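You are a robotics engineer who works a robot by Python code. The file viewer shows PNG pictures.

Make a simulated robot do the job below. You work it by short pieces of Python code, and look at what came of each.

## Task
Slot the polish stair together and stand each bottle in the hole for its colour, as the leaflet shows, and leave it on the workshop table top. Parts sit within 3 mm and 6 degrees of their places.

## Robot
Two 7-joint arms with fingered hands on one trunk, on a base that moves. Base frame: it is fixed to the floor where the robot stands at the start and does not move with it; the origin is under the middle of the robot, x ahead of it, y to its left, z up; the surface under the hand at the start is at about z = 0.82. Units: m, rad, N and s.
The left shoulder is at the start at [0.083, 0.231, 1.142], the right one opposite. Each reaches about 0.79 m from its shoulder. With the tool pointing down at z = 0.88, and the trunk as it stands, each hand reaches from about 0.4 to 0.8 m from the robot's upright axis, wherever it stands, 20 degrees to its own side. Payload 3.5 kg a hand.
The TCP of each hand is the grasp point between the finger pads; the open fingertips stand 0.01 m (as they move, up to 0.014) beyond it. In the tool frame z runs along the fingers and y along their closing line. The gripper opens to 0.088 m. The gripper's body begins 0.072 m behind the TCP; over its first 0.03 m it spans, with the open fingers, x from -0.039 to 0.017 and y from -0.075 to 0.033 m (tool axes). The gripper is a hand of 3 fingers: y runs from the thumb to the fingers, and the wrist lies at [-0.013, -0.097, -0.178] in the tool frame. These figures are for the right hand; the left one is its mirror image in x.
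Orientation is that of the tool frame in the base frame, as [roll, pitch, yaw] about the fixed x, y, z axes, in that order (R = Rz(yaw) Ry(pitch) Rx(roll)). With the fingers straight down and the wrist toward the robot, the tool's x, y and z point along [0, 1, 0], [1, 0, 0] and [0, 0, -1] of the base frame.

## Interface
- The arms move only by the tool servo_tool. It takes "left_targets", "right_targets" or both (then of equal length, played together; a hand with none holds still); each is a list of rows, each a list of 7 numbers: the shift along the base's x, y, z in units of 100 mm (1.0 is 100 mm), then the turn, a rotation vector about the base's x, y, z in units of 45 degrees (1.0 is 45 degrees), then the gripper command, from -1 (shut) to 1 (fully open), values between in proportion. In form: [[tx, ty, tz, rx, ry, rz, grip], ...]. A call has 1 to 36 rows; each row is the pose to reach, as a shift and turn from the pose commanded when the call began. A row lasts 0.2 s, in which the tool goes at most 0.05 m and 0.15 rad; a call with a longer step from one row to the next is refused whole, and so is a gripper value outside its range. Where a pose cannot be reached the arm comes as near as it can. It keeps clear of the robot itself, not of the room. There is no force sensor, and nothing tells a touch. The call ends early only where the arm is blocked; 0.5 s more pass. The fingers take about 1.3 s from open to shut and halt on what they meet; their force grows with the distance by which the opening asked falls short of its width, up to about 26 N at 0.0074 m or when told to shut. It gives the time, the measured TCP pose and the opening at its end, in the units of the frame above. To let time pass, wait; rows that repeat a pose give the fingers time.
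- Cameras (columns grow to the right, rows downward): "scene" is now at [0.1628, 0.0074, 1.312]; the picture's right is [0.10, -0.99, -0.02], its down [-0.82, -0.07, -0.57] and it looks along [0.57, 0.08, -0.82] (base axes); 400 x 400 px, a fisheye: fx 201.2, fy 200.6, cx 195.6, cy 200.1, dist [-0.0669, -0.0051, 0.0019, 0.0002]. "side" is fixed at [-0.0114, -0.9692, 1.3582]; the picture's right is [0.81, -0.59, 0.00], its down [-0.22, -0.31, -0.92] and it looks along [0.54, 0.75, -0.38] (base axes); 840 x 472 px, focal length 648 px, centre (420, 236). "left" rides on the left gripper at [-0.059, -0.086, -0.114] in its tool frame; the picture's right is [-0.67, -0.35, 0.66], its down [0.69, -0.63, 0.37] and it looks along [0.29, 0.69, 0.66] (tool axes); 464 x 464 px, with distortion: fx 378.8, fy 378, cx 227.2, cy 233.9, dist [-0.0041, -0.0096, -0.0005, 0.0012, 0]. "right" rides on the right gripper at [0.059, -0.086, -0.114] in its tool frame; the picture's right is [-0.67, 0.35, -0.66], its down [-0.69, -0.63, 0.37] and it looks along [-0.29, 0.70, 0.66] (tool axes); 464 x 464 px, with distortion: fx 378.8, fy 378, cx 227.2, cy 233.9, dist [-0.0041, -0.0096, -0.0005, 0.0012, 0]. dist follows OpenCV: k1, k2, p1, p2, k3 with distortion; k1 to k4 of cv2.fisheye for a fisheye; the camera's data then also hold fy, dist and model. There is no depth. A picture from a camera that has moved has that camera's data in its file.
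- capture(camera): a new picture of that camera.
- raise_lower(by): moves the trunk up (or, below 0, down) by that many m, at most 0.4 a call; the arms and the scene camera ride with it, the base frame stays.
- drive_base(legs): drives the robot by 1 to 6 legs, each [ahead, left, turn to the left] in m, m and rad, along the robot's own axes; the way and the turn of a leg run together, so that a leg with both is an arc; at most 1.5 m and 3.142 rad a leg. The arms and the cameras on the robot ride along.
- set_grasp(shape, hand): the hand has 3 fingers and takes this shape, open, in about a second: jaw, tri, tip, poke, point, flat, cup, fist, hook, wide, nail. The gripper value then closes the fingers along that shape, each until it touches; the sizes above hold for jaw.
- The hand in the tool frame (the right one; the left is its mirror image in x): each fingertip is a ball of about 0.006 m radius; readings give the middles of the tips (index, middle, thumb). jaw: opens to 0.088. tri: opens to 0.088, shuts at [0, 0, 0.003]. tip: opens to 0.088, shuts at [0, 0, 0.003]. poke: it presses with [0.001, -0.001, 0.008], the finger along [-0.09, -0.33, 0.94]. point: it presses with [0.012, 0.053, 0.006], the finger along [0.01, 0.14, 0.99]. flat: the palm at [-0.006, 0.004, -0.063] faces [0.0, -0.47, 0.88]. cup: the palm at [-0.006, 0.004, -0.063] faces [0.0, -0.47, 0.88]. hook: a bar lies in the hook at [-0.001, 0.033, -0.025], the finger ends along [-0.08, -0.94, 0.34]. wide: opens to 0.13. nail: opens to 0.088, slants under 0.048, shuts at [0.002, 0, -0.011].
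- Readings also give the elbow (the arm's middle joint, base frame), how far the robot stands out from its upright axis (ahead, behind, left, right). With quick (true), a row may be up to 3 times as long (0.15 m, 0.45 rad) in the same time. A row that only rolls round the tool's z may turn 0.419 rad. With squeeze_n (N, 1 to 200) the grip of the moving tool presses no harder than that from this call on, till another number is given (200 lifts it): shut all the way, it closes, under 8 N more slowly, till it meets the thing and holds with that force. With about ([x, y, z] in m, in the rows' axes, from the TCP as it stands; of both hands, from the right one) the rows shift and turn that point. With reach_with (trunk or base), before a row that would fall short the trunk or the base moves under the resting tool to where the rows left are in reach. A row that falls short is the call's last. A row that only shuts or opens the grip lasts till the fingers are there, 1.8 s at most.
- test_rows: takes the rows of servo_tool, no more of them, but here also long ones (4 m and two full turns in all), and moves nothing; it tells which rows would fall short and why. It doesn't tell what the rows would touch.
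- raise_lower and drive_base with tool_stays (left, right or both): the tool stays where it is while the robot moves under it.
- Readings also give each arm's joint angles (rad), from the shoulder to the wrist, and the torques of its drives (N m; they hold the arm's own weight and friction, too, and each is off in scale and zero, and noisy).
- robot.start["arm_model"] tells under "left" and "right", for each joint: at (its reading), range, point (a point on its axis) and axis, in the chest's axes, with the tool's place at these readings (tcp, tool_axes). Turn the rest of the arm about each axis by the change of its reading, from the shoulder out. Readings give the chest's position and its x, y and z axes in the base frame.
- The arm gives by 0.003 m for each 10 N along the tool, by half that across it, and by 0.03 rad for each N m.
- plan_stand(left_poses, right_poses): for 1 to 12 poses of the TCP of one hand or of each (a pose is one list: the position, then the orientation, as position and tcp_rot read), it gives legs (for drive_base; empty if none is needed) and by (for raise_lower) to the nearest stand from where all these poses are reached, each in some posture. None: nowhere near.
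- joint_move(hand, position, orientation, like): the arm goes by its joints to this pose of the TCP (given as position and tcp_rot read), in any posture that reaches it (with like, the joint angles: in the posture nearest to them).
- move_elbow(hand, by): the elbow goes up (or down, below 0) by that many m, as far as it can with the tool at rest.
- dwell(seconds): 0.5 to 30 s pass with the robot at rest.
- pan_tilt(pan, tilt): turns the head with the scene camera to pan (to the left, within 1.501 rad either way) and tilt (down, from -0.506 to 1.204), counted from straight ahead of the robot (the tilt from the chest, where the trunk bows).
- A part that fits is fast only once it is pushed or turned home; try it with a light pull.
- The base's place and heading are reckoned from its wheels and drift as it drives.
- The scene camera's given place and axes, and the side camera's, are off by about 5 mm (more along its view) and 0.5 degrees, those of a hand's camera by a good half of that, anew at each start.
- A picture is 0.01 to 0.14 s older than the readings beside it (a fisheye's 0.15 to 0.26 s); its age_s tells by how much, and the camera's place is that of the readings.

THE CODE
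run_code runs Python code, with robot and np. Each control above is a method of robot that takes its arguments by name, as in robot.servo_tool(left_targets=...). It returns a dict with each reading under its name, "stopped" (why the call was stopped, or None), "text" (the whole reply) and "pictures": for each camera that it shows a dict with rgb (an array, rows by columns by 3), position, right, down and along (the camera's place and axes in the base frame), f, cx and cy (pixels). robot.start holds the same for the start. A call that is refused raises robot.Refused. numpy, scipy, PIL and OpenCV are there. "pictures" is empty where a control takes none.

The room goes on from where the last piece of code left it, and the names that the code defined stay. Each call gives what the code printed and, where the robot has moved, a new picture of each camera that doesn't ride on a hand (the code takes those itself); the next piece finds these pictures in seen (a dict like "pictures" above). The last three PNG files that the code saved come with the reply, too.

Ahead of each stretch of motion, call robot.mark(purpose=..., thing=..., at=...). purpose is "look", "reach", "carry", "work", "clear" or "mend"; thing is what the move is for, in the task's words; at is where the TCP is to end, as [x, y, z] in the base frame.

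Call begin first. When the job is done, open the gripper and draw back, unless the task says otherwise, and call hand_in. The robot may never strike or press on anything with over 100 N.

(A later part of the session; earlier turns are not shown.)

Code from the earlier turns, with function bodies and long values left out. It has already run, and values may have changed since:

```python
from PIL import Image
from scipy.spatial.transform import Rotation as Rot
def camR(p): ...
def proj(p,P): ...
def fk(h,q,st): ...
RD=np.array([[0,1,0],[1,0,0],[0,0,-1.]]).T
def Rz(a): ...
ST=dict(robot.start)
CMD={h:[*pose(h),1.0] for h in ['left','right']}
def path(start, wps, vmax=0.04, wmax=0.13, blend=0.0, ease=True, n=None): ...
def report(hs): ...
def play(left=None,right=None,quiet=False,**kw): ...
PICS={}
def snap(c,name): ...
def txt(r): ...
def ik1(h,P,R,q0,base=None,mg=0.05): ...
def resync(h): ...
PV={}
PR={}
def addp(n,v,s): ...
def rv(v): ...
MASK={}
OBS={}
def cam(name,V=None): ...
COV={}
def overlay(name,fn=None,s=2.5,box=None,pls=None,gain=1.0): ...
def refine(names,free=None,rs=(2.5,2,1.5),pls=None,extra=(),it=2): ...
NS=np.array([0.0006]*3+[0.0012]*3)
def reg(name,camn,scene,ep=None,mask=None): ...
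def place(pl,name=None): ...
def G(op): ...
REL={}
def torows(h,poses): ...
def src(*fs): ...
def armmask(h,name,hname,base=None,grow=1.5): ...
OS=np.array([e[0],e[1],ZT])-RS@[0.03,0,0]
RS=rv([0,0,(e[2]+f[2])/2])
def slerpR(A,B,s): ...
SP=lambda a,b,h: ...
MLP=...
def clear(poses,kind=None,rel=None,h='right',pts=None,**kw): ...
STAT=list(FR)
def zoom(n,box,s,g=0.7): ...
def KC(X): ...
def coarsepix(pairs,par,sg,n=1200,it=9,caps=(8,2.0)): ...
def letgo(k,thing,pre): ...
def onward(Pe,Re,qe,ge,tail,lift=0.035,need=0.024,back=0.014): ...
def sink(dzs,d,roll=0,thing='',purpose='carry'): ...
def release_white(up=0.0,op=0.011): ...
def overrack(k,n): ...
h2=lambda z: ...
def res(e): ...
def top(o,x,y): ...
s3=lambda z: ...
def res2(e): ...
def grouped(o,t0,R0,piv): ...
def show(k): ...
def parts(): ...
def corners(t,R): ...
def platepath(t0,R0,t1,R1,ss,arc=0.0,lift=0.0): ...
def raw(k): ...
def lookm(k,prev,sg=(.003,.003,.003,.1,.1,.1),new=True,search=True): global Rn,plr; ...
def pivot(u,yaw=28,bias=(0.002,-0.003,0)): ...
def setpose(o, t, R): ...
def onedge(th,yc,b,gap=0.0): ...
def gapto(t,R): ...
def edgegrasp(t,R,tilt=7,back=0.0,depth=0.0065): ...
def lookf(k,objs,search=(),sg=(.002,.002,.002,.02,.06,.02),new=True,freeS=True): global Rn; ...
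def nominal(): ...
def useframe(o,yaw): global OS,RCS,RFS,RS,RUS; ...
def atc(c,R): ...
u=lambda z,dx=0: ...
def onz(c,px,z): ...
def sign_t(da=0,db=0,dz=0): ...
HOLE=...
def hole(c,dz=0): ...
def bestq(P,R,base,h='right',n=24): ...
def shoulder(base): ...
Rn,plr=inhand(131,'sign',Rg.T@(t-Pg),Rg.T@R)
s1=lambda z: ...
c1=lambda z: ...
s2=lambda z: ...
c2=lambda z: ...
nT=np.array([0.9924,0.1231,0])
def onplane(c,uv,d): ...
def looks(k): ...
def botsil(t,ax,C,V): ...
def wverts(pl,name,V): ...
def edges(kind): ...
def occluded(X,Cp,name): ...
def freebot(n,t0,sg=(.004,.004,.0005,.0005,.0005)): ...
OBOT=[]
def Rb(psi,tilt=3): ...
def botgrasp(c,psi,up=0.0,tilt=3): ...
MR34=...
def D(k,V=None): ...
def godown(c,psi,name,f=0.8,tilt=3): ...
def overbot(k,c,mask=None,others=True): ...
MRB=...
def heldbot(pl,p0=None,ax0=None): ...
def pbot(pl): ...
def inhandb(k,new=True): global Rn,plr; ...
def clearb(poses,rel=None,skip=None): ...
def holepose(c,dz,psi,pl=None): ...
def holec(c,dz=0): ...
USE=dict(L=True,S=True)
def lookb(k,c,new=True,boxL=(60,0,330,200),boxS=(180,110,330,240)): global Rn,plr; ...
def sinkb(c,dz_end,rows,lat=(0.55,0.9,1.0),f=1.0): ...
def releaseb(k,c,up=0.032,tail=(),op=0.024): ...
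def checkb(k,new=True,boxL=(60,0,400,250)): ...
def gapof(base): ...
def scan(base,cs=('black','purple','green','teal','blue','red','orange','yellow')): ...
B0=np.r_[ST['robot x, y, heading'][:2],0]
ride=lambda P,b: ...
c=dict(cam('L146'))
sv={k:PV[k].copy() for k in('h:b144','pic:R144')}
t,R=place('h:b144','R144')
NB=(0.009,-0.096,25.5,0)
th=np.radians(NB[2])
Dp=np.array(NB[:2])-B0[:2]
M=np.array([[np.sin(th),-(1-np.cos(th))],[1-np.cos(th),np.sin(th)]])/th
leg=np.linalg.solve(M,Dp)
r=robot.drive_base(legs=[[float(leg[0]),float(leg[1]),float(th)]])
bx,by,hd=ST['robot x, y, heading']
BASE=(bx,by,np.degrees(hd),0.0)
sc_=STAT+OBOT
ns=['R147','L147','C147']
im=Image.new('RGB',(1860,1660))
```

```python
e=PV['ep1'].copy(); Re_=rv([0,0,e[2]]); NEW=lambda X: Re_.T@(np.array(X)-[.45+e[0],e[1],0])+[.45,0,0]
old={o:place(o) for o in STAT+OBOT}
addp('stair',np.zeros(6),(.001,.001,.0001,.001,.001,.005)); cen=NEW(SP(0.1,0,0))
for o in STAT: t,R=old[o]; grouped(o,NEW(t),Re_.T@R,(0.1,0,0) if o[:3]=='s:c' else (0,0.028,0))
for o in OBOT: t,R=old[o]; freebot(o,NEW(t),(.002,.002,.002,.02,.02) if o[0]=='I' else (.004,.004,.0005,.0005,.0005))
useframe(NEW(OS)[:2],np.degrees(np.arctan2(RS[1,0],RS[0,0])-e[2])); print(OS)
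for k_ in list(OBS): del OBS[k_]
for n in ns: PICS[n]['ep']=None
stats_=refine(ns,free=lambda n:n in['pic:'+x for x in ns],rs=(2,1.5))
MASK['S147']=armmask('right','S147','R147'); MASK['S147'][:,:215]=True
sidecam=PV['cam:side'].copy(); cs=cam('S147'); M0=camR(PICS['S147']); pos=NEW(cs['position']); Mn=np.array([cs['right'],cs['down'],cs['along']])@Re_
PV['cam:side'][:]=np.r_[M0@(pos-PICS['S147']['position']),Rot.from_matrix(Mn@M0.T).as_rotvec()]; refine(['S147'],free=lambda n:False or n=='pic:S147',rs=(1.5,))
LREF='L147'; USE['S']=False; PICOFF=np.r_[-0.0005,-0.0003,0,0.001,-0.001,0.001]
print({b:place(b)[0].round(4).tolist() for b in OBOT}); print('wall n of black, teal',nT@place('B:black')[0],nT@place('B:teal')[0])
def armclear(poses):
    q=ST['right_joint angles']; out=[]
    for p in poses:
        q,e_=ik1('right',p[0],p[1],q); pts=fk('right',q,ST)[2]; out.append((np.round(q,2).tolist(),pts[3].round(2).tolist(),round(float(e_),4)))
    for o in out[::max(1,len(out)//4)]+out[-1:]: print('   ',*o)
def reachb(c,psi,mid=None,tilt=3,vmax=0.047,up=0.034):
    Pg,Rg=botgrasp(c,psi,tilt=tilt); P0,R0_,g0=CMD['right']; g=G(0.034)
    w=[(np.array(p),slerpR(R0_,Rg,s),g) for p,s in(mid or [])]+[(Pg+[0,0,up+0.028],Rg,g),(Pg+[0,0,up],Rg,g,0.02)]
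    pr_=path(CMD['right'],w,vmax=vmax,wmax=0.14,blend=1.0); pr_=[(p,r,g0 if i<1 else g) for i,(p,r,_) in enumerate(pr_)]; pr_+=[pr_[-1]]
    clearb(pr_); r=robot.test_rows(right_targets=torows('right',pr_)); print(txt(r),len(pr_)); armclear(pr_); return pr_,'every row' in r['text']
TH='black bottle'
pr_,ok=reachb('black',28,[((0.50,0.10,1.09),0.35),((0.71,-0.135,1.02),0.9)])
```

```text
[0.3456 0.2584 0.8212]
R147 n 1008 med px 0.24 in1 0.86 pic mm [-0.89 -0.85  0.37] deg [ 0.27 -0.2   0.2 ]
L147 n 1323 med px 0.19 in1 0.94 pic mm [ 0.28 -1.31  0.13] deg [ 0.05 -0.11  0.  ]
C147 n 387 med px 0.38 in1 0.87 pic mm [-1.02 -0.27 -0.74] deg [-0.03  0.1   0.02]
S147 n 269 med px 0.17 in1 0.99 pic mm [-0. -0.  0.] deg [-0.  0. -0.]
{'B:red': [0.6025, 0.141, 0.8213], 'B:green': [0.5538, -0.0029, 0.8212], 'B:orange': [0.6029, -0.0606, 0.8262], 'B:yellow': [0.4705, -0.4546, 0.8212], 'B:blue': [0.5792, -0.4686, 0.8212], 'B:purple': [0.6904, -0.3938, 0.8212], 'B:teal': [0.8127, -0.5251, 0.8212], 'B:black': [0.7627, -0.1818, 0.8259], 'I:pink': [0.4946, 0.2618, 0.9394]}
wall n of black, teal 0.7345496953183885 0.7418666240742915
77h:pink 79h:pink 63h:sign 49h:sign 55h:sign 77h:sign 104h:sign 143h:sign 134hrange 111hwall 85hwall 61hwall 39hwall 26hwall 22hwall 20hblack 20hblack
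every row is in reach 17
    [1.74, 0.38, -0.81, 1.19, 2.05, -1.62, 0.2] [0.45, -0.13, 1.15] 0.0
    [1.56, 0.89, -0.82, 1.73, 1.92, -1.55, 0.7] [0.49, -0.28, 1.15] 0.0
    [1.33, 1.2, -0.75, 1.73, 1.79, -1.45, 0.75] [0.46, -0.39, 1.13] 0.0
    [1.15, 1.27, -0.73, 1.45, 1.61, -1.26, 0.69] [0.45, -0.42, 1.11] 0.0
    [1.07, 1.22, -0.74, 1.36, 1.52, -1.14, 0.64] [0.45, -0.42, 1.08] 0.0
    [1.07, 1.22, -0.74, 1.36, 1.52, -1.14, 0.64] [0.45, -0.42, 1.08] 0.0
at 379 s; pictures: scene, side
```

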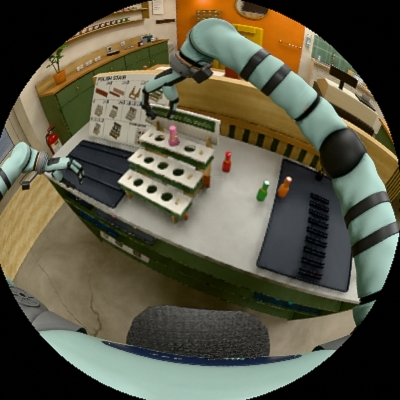

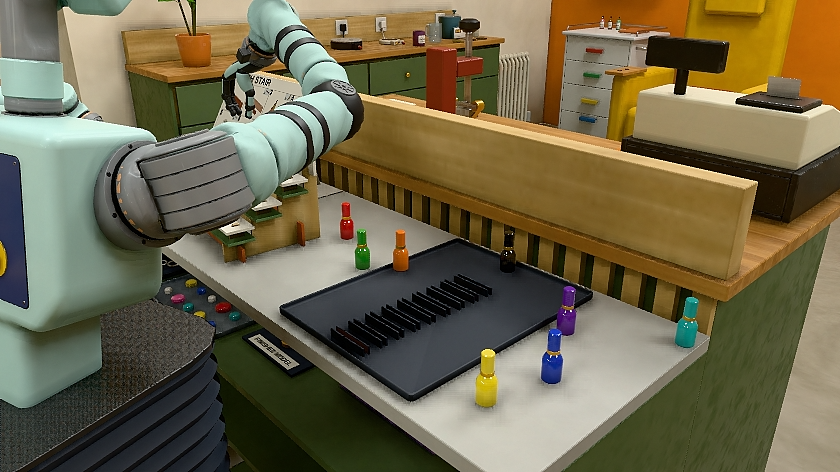

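```python
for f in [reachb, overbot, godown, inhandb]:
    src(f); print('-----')
print(CMD['right'][0], len(pr_), pr_[-1][0], TH, OBOT)
for p in pr_: print(p[0].round(3), np.degrees(Rot.from_matrix(p[1]@RD.T).as_euler('xyz')).round(1), round(p[2],2))
```

```text
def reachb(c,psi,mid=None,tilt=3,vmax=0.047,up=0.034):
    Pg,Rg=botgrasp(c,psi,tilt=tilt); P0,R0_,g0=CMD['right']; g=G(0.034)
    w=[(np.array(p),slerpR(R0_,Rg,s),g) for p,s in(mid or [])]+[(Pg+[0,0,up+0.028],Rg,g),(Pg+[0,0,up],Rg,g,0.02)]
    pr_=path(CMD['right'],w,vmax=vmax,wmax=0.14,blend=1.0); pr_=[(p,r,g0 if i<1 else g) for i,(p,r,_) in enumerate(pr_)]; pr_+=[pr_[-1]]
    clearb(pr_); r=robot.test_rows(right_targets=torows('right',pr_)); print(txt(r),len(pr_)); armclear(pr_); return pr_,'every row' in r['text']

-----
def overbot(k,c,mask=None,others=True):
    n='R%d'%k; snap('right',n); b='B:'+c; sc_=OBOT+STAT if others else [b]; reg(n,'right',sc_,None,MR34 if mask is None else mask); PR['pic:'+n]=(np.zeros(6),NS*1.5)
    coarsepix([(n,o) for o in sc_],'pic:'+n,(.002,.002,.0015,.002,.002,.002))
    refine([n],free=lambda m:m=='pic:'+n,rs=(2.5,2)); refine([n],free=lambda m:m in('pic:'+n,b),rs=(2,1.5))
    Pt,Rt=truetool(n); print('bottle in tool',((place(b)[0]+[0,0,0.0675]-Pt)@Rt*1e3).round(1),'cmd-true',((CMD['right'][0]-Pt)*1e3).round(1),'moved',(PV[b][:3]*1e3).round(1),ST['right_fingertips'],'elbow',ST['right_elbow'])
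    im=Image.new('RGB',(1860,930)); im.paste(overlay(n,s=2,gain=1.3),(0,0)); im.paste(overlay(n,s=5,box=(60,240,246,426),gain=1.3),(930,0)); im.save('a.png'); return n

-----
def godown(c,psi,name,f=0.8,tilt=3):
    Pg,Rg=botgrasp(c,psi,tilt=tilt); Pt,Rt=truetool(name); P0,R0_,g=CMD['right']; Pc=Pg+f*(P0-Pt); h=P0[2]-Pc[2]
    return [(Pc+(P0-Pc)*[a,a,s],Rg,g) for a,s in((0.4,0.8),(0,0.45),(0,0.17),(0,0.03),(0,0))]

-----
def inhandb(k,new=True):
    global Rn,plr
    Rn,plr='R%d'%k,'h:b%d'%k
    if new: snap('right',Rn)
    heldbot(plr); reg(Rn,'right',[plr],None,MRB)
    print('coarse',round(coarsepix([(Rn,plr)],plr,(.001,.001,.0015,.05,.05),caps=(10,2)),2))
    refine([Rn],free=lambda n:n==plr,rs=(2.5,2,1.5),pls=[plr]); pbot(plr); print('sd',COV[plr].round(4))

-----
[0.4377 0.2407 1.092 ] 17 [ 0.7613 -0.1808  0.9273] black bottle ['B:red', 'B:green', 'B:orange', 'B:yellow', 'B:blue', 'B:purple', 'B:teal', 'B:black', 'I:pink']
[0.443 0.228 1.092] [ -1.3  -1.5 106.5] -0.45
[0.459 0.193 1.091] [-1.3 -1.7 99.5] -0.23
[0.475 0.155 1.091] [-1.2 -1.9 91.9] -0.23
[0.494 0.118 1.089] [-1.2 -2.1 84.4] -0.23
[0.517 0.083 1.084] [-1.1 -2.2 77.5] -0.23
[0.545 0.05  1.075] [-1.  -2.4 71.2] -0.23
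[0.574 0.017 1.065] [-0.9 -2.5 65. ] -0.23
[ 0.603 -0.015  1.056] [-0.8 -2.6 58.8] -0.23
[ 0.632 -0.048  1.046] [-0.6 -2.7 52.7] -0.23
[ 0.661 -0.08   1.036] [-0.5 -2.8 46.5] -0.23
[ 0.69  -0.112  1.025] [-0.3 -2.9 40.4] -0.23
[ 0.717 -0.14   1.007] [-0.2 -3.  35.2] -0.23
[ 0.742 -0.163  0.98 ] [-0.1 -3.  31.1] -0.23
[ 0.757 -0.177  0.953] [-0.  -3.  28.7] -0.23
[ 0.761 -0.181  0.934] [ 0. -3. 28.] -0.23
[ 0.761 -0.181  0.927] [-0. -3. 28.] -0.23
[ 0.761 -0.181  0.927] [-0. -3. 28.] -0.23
at 379 s; pictures: none, as the robot has not moved
```

```python
robot.mark(purpose='reach',thing=TH,at=[float(x) for x in botgrasp('black',28)[0]])
play(right=pr_)
Rn=overbot(148,'black')
```

```text
right pos [ 0.76   -0.1785  0.9243] err mm [-1.3  2.3 -3. ] rot err deg [ 0.16 -0.06  0.26] open 0.0317 q [1.058, 1.227, -0.737, 1.389, 1.51, -1.14, 0.654]
t 382.9
R148 n 47 med px 0.29 in1 0.91 pic mm [-0.77 -0.14  0.52] deg [ 0.03 -0.01  0.06]
R148 n 47 med px 0.36 in1 0.96 pic mm [-0.47  0.25  0.44] deg [0.06 0.01 0.06]
bottle in tool [-3.1 -1.1 31.4] cmd-true [ 0.9 -1.   2.4] moved [-0.3 -0.5  0.2] [[0.0056, 0.0233, 0.0039], [-0.0093, 0.0236, 0.0035], [0.0002, -0.023, 0.0021]] elbow [0.4466, -0.4246, 1.0846]
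at 383 s; pictures: scene, side, a.png
```

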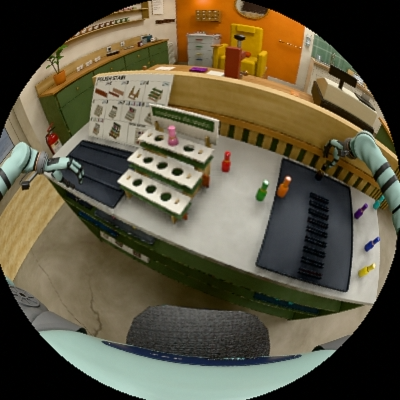

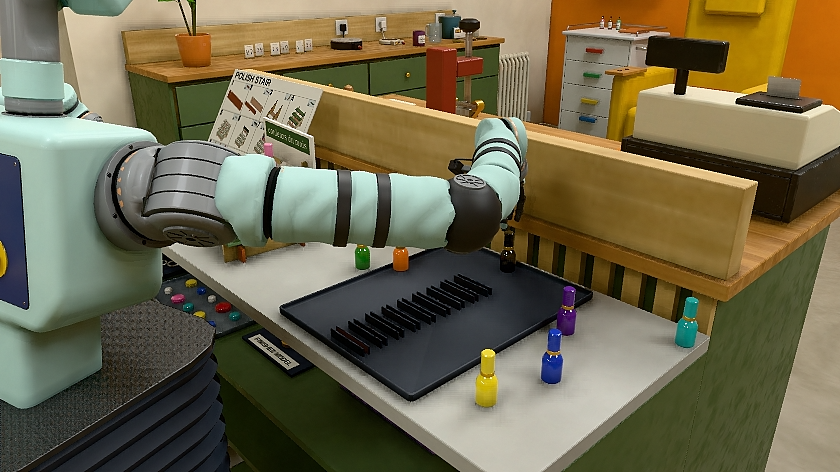

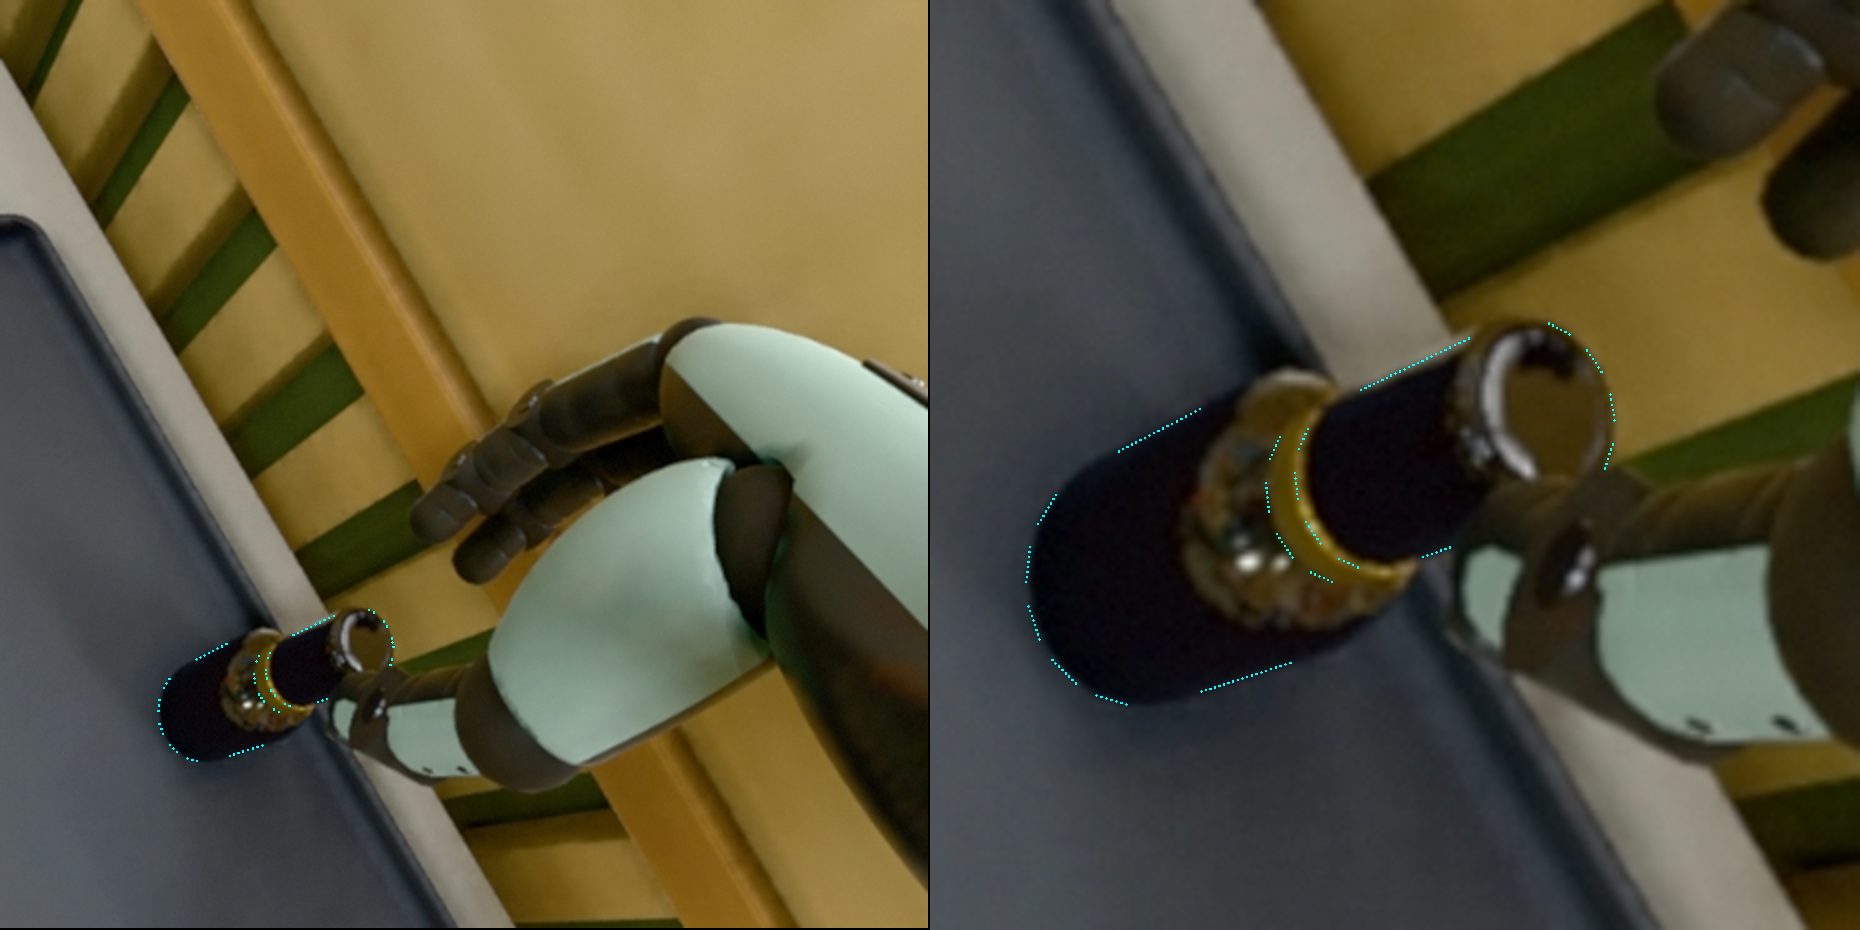

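```python
play(right=godown('black',28,Rn,f=0.4))
Rn=overbot(149,'black')
```

```text
right pos [ 0.7602 -0.1798  0.8943] err mm [-1.2  1.9 -0.2] rot err deg [ 0.16 -0.06  0.26] open 0.0317 q [1.009, 1.197, -0.744, 1.367, 1.456, -1.07, 0.632]
t 384.2
R149 n 52 med px 0.49 in1 0.79 pic mm [ 0.33  0.15 -0.53] deg [ 0.04 -0.07  0.08]
R149 n 52 med px 0.52 in1 0.79 pic mm [ 0.17 -0.11 -0.17] deg [ 0.01 -0.07  0.06]
bottle in tool [-2.2  1.   1. ] cmd-true [ 0.6 -1.3  0.3] moved [ 0.1 -0.1 -0.1] [[0.0056, 0.0233, 0.0039], [-0.0093, 0.0236, 0.0035], [0.0002, -0.023, 0.0021]] elbow [0.4412, -0.4226, 1.0691]
at 384 s; pictures: scene, side, a.png
```

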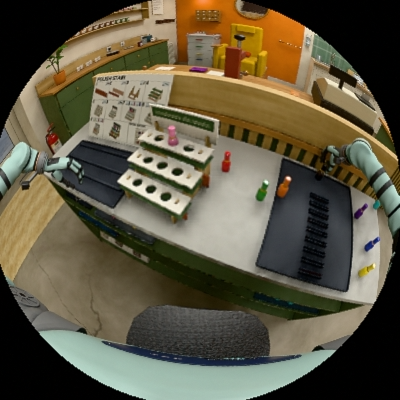

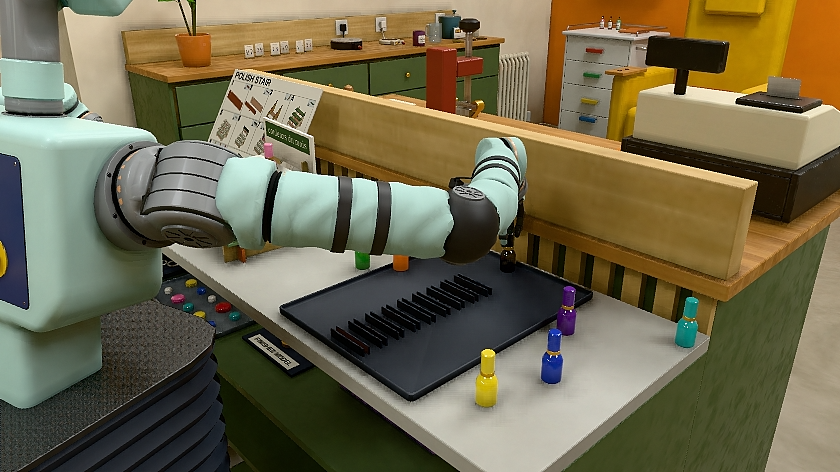

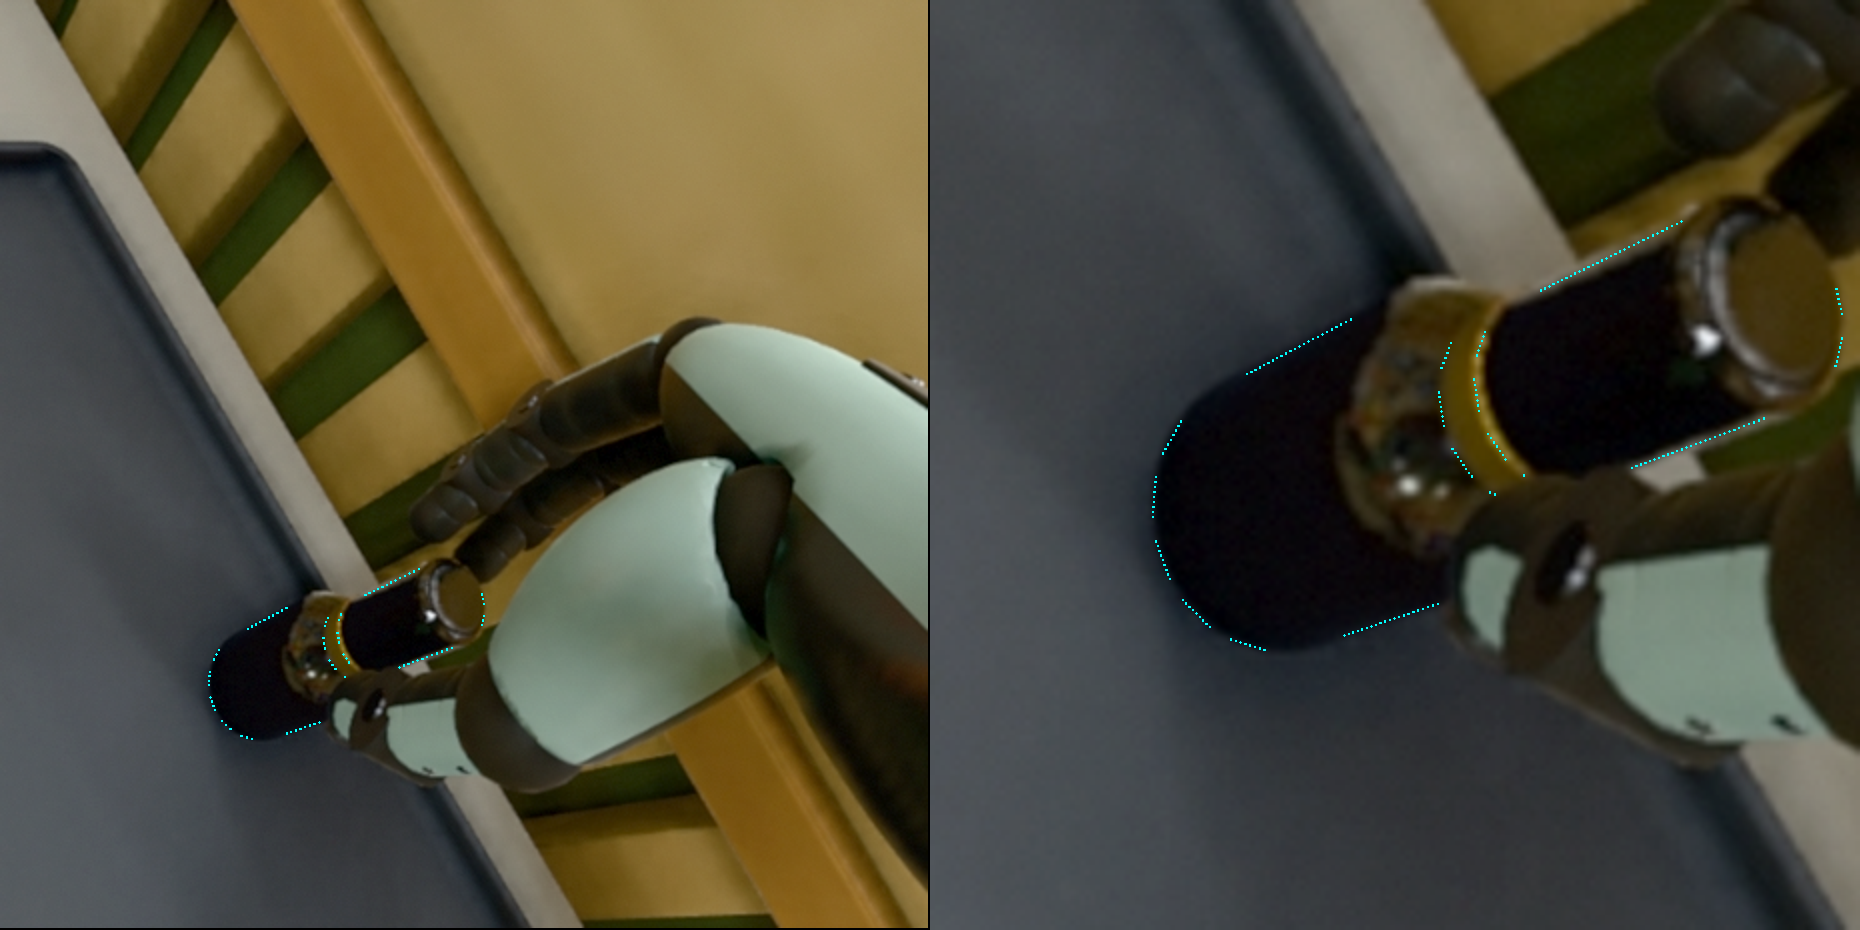

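```python
import linecache
# recall the cell that closed on / carried the pink one
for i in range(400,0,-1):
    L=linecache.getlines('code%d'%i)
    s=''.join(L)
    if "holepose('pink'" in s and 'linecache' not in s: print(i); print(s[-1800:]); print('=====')
P,R,_=CMD['right']
play(right=[(P,R,G(0.024)),(P,R,-1.0)],squeeze_n=10)
inhandb(150)
im=Image.new('RGB',(1860,930)); im.paste(overlay(Rn,s=2,gain=1.3),(0,0)); im.paste(overlay(Rn,s=5,box=(80,240,266,426),gain=1.3),(930,0)); im.save('a.png')
```

```text
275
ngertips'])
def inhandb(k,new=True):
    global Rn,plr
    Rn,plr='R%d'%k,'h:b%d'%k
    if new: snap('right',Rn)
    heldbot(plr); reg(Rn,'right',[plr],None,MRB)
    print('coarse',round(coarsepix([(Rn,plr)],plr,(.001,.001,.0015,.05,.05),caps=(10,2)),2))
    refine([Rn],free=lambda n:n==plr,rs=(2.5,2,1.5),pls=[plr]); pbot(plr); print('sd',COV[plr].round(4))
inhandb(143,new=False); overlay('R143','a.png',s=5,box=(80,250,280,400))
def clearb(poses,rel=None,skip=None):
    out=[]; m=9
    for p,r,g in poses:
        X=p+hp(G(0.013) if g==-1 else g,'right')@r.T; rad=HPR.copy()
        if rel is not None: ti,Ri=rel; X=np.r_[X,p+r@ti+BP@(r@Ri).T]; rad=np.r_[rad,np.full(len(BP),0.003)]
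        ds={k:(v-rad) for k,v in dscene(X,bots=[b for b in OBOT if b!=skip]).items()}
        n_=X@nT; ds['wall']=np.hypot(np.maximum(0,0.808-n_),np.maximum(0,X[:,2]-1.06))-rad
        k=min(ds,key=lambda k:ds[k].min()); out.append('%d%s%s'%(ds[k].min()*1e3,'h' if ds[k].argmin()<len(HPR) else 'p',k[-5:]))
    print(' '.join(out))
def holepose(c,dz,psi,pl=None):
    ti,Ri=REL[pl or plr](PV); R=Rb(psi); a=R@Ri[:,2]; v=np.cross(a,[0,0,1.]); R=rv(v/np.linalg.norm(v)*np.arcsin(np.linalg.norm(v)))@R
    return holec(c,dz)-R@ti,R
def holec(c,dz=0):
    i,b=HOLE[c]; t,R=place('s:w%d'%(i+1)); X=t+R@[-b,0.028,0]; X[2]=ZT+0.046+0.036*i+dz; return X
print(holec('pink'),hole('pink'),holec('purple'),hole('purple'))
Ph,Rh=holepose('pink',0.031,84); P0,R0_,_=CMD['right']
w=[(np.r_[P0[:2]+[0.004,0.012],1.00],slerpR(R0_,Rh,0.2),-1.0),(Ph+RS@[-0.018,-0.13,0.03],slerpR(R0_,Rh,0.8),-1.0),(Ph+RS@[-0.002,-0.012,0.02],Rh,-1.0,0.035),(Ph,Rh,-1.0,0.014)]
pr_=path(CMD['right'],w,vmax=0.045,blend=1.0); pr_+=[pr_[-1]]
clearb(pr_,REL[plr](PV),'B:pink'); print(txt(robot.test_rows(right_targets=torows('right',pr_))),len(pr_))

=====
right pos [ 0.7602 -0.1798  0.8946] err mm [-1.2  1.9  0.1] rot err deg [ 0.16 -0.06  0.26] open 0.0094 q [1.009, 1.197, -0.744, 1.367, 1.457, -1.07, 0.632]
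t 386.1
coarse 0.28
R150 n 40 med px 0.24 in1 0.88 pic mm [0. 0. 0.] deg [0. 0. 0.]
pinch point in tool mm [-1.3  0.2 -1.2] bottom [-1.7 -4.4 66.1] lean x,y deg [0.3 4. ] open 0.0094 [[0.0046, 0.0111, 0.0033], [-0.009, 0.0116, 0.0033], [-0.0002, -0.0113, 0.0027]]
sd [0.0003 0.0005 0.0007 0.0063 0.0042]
at 386 s; pictures: scene, side, a.png
```

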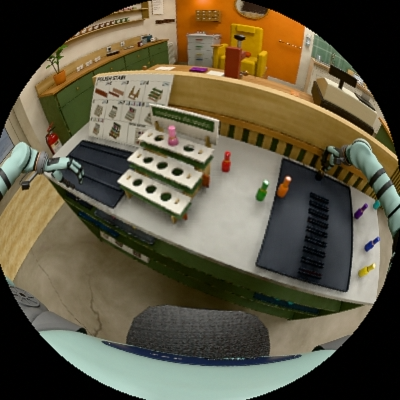

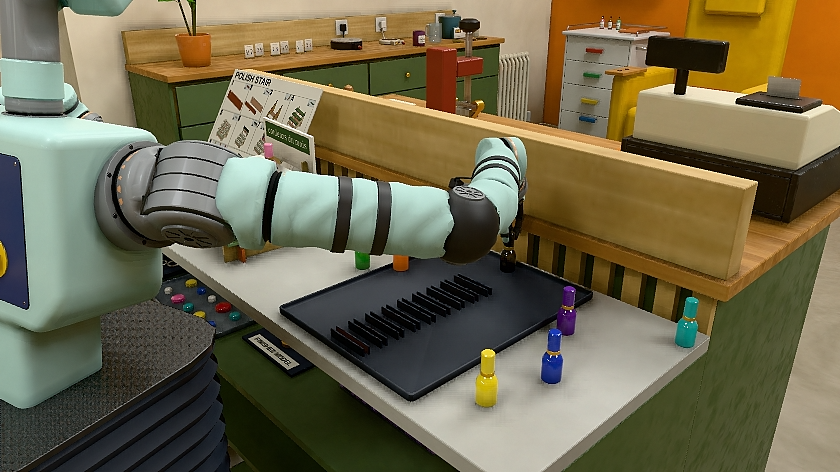

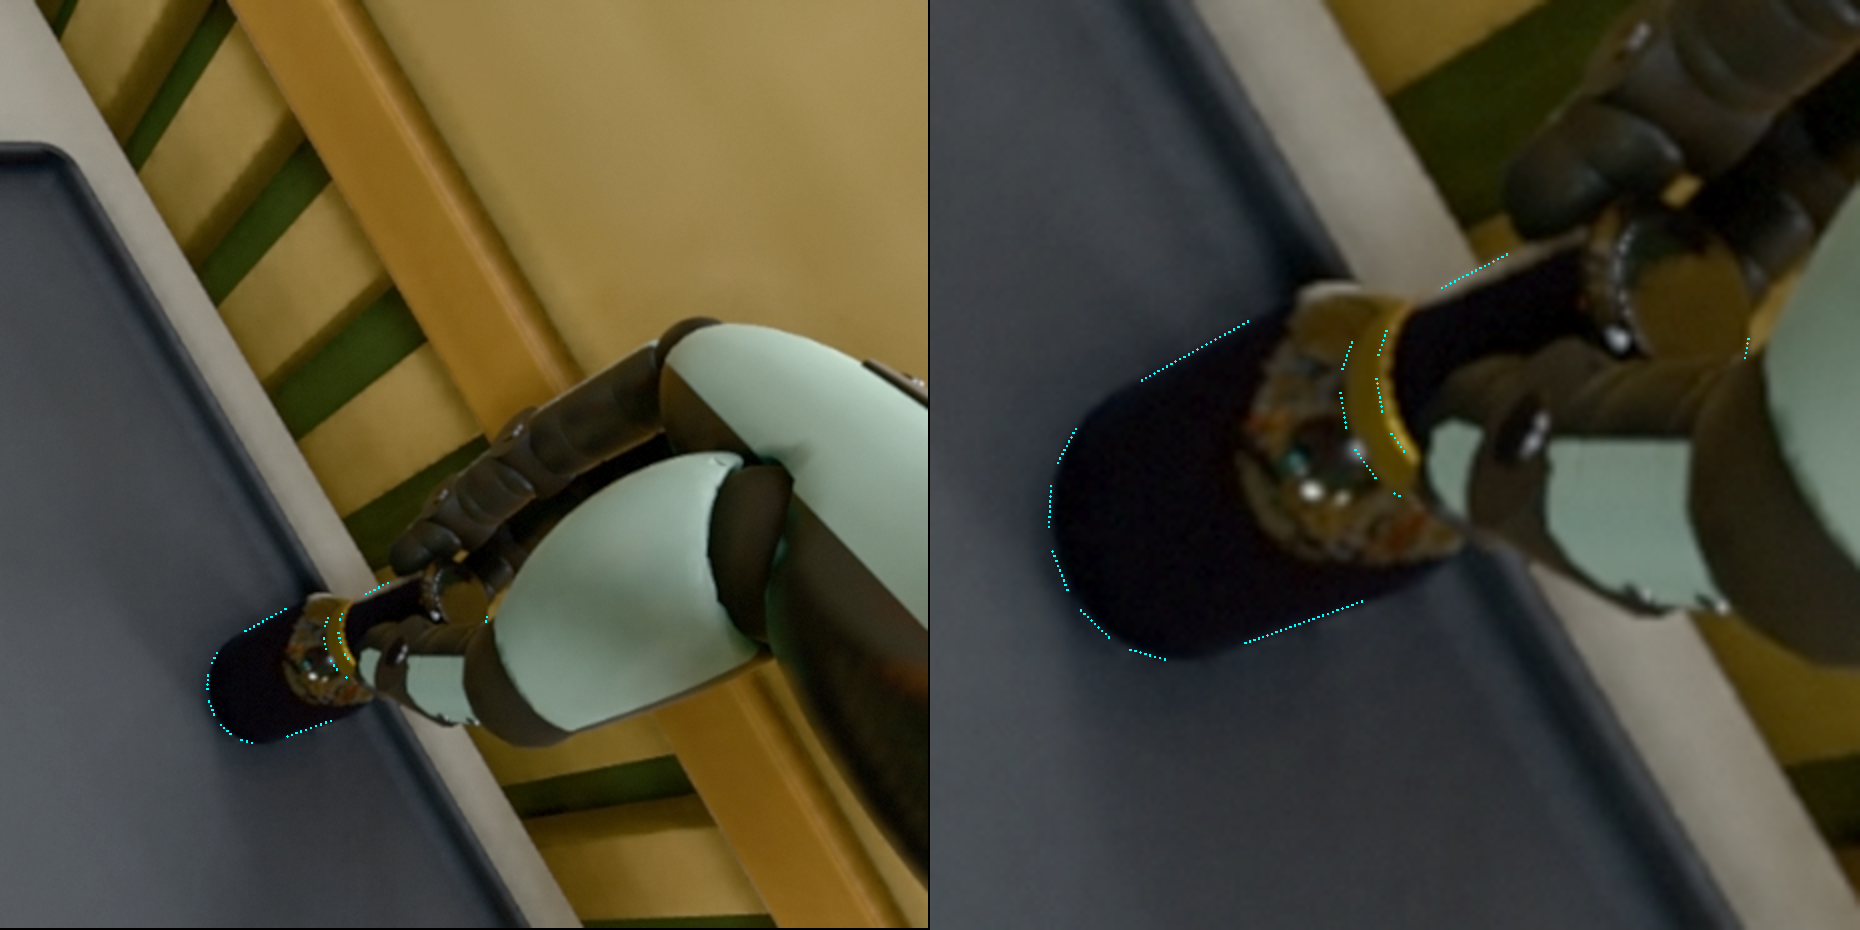

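```python
def carryb(c,psi,mids,app=(-0.002,-0.012,0.02),lift=0.045,vmax=0.045,dz=0.031):
    Ph,Rh=holepose(c,dz,psi); P0,R0_,_=CMD['right']
    w=[(P0+[0,0,lift],R0_,-1.0,0.022)]+[((np.array(p) if len(m)==0 else Ph+RS@np.array(p)),slerpR(R0_,Rh,s),-1.0) for p,s,*m in mids]+[(Ph+RS@np.array(app),Rh,-1.0,0.035),(Ph,Rh,-1.0,0.014)]
    pr_=path(CMD['right'],w,vmax=vmax,blend=1.0); pr_+=[pr_[-1]]
    clearb(pr_,REL[plr](PV),'B:'+c)
    if len(pr_)<=36: r=robot.test_rows(right_targets=torows('right',pr_))
    else: r=robot.test_rows(right_targets=torows('right',pr_[1::2]+[pr_[-1]]))
    print(txt(r),len(pr_),Ph.round(4)); armclear(pr_); return pr_,'every row' in r['text']
print(holec('black'))
pr_,ok=carryb('black',82,[((0.715,-0.125,1.0),0.12),((-0.014,-0.11,0.028),0.85,'rel')])
for p in pr_: print(p[0].round(3), np.degrees(Rot.from_matrix(p[1]@RD.T).as_euler('xyz')).round(1))
```

```text
[0.4964 0.2119 0.9392]
13ptable 27hwall 33hwall 47hwall 67hwall 80prange 57prange 57prange 72prange 78pgreen 64h:sign 52h:sign 41ps:w3 31ps:w3 21ps:cR 20ps:w3 11ps:w3 8ps:w3 8ps:w3
every row is in reach 19 [0.495  0.2119 1.0365]
    [1.03, 1.19, -0.74, 1.35, 1.47, -1.09, 0.62] [0.45, -0.42, 1.07] 0.0
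    [1.18, 1.25, -0.74, 1.55, 1.62, -1.32, 0.77] [0.45, -0.41, 1.11] 0.0
    [1.34, 1.12, -0.78, 1.82, 1.72, -1.45, 0.88] [0.47, -0.37, 1.12] 0.0
    [1.54, 0.8, -0.85, 1.78, 1.78, -1.51, 0.86] [0.49, -0.26, 1.13] 0.0
    [1.6, 0.5, -0.87, 1.38, 1.72, -1.44, 0.57] [0.47, -0.17, 1.12] 0.0
    [1.6, 0.49, -0.88, 1.37, 1.71, -1.43, 0.57] [0.47, -0.17, 1.11] 0.0
[ 0.761 -0.182  0.902] [ 0. -3. 28.]
[ 0.761 -0.181  0.921] [ 0.  -3.  28.1]
[ 0.754 -0.172  0.945] [ 0.  -3.  29.1]
[ 0.737 -0.152  0.971] [ 0.  -3.  31.4]
[ 0.713 -0.125  0.994] [ 0.1 -3.1 35. ]
[ 0.685 -0.096  1.008] [ 0.1 -3.2 39.5]
[ 0.655 -0.066  1.017] [ 0.2 -3.3 44.7]
[ 0.624 -0.036  1.025] [ 0.2 -3.4 49.9]
[ 0.594 -0.006  1.034] [ 0.3 -3.5 55.1]
[0.563 0.024 1.042] [ 0.3 -3.6 60.3]
[0.533 0.053 1.051] [ 0.3 -3.7 65.5]
[0.504 0.084 1.059] [ 0.3 -3.8 70.6]
[0.489 0.115 1.062] [ 0.3 -3.8 74.7]
[0.488 0.148 1.061] [ 0.3 -3.9 77.7]
[0.491 0.18  1.057] [ 0.3 -4.  80.3]
[0.494 0.2   1.05 ] [ 0.3 -4.  81.7]
[0.495 0.21  1.04 ] [ 0.3 -4.  82. ]
[0.495 0.212 1.036] [ 0.3 -4.  82. ]
[0.495 0.212 1.036] [ 0.3 -4.  82. ]
at 386 s; pictures: scene, side
```

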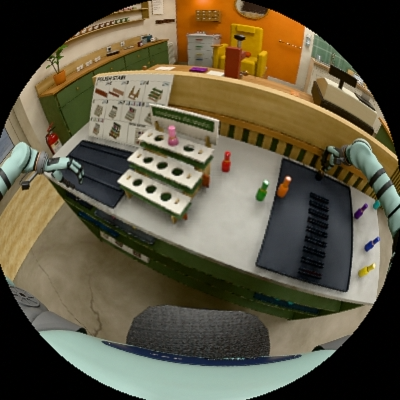

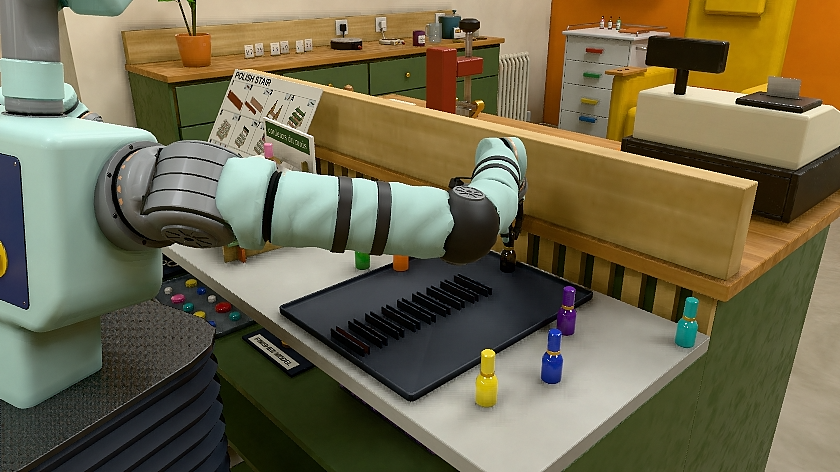

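```python
robot.mark(purpose='carry',thing=TH,at=[float(x) for x in pr_[-1][0]])
play(right=pr_); OBOT.remove('B:black')
lookb(151,'black',boxL=(100,0,370,200))
```

```text
right pos [0.494  0.2101 1.0373] err mm [-1.  -1.8  0.8] rot err deg [-0.12 -0.03  0.23] open 0.0107 q [1.611, 0.51, -0.89, 1.396, 1.723, -1.426, 0.581]
t 390.9
R151 n 36 med px 0.35 in1 0.83 pic mm [-0.5 -0.3  0. ] deg [ 0.06 -0.06  0.06]
L151 n 1291 med px 0.19 in1 0.93 pic mm [ 0.33  0.48 -1.11] deg [ 0.03 -0.08  0.16]
search 0.29
R151 n 1060 med px 0.31 in1 0.90 pic mm [-1.71 -0.11 -0.18] deg [ 0.03 -0.14  0.02]
L151 n 1292 med px 0.19 in1 0.95 pic mm [ 0.37  0.44 -1.16] deg [ 0.04 -0.07  0.17]
pinch point in tool mm [-2.8  2.5  0.3] bottom [-2.3 -3.2 67.6] lean x,y deg [-0.4  4.8] open 0.0107 [[0.0047, 0.01, 0.0026], [-0.009, 0.0116, 0.0033], [-0.0002, -0.0113, 0.0022]]
BOTTOM off (a,b,h) [ 0.86 -0.48 31.24] lean (a,b) deg [0.7  0.86] cmd-true [ 0.1  1.6 -1.6] elbow [0.4695, -0.1722, 1.1227]
at 391 s; pictures: scene, side, a.png
```

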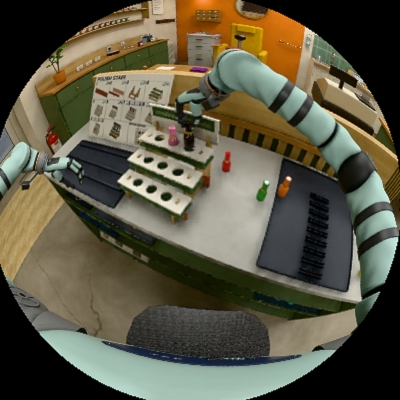

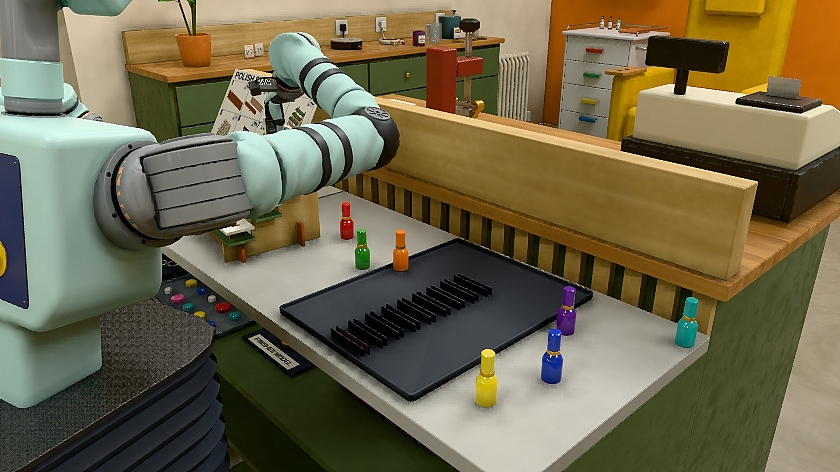

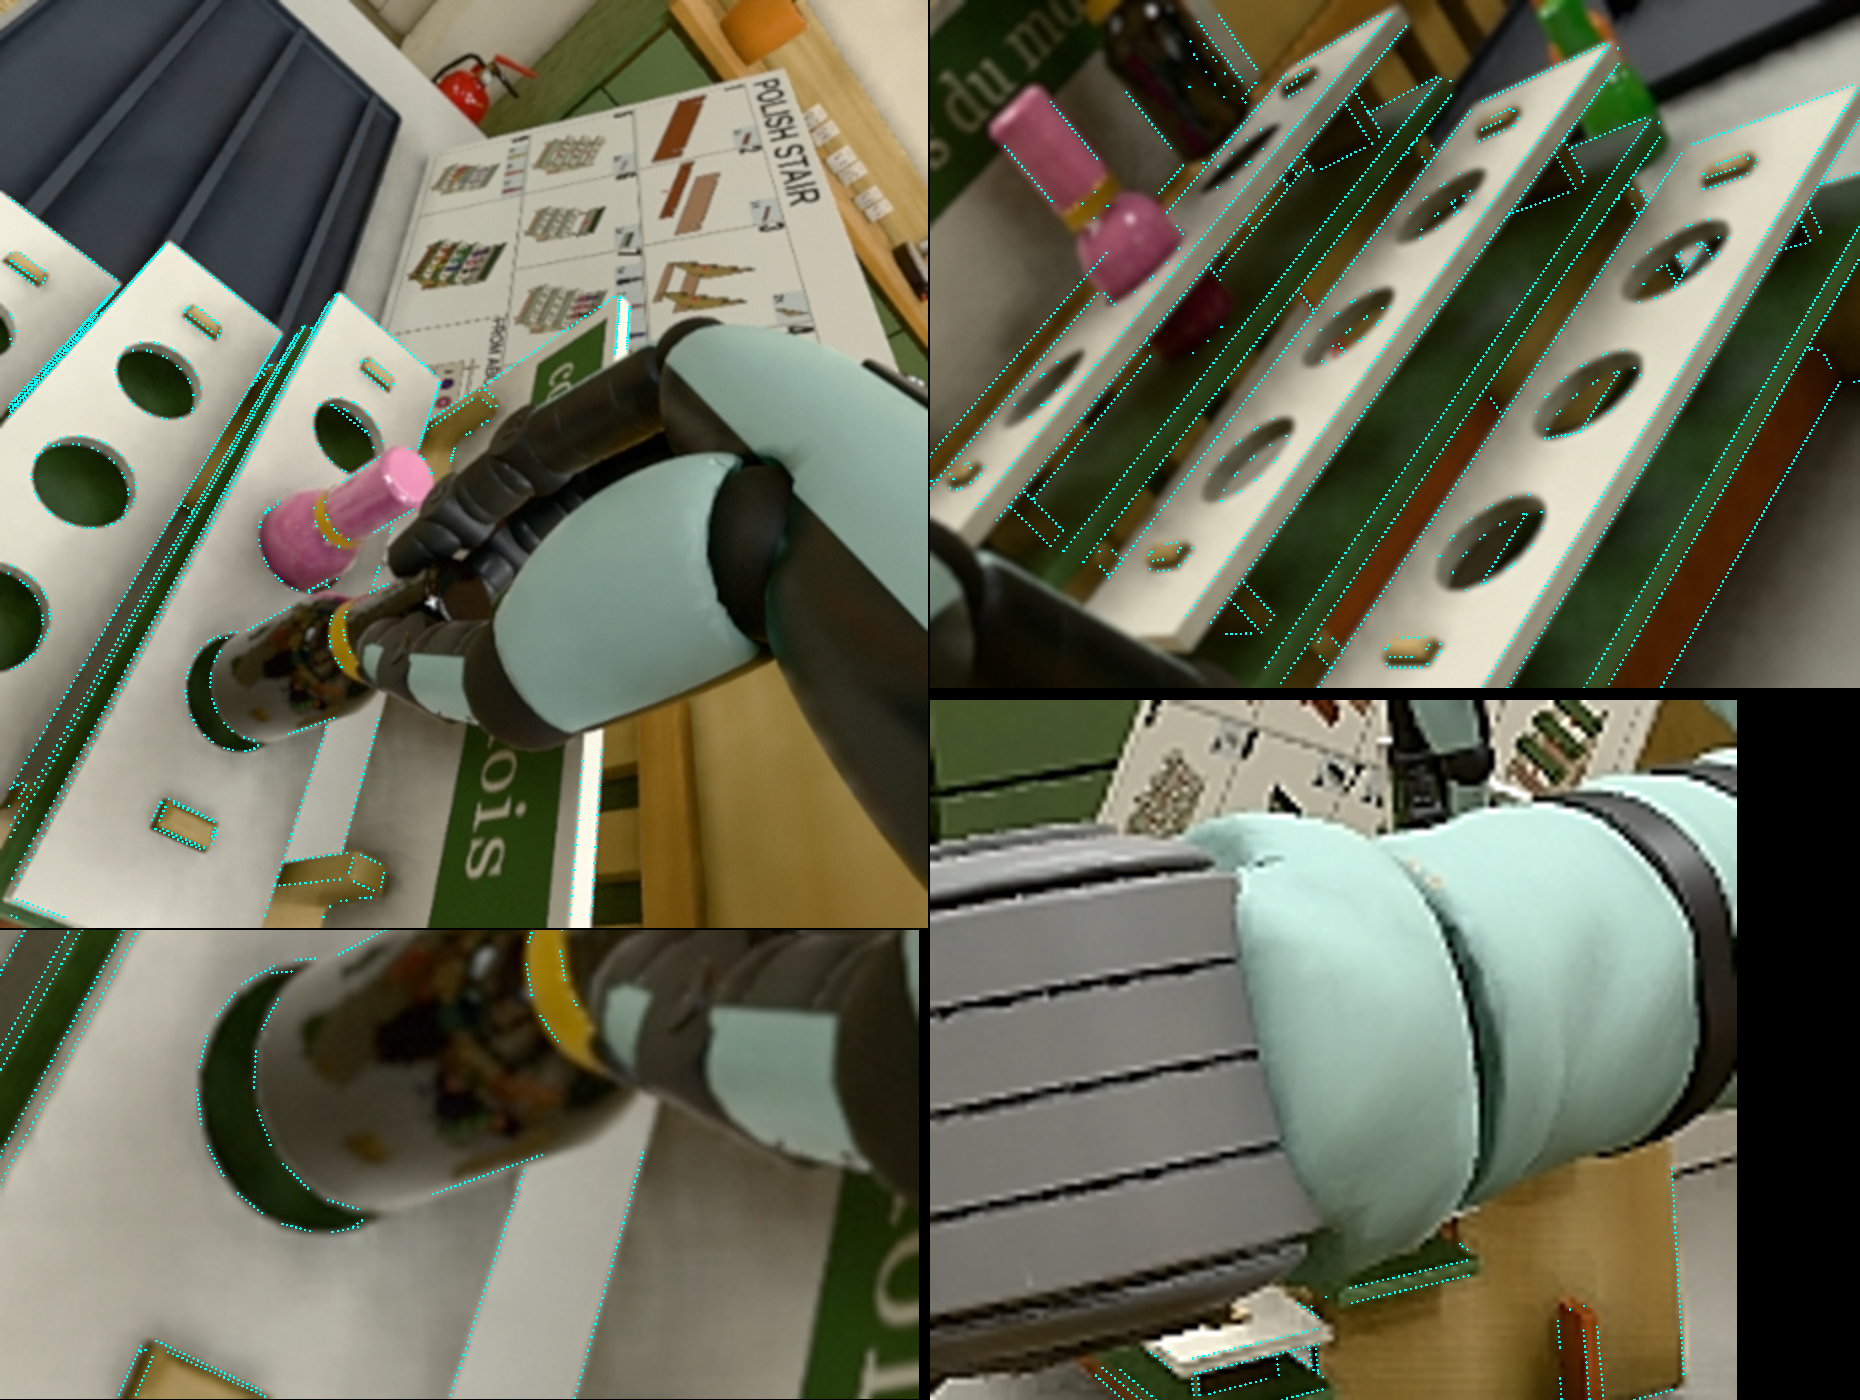

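```python
import inspect
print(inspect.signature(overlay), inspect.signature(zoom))
im=Image.new('RGB',(1860,930))
im.paste(overlay('L151',s=11,box=(130,0,214,84),gain=2.5),(0,0))
a=np.asarray(PIC['L151']['rgb']).astype(float) if 'PIC' in globals() else None
if a is not None:
    b=(255*np.clip(a[0:84,130:214]/255,0,1)**0.45).astype(np.uint8); im.paste(Image.fromarray(b).resize((924,924),Image.BICUBIC),(930,0))
im.save('a.png')
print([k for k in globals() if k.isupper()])
```

```text
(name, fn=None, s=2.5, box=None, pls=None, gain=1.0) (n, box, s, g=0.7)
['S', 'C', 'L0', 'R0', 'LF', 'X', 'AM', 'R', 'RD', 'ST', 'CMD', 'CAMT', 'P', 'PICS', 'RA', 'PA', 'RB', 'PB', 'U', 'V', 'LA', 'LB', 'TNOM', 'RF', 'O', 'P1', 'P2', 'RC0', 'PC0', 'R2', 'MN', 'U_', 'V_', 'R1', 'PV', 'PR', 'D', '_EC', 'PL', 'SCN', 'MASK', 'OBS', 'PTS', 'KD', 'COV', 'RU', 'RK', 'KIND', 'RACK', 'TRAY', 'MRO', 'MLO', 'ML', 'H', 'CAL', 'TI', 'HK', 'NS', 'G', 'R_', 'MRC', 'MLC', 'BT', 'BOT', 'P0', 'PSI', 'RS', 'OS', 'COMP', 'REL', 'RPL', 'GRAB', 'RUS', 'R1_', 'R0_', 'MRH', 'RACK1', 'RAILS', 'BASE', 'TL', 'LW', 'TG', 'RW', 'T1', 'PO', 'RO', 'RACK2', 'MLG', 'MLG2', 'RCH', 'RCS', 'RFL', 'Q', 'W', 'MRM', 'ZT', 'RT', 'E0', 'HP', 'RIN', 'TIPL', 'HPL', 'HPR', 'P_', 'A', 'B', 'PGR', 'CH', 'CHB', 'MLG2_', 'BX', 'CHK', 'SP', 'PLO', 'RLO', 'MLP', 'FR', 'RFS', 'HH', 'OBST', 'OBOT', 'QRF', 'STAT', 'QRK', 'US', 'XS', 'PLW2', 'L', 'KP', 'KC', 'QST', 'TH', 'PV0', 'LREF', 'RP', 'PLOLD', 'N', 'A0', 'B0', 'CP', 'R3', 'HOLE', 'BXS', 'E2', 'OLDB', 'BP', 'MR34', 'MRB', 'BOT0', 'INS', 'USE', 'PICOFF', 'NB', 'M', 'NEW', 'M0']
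at 391 s; pictures: a.png
```

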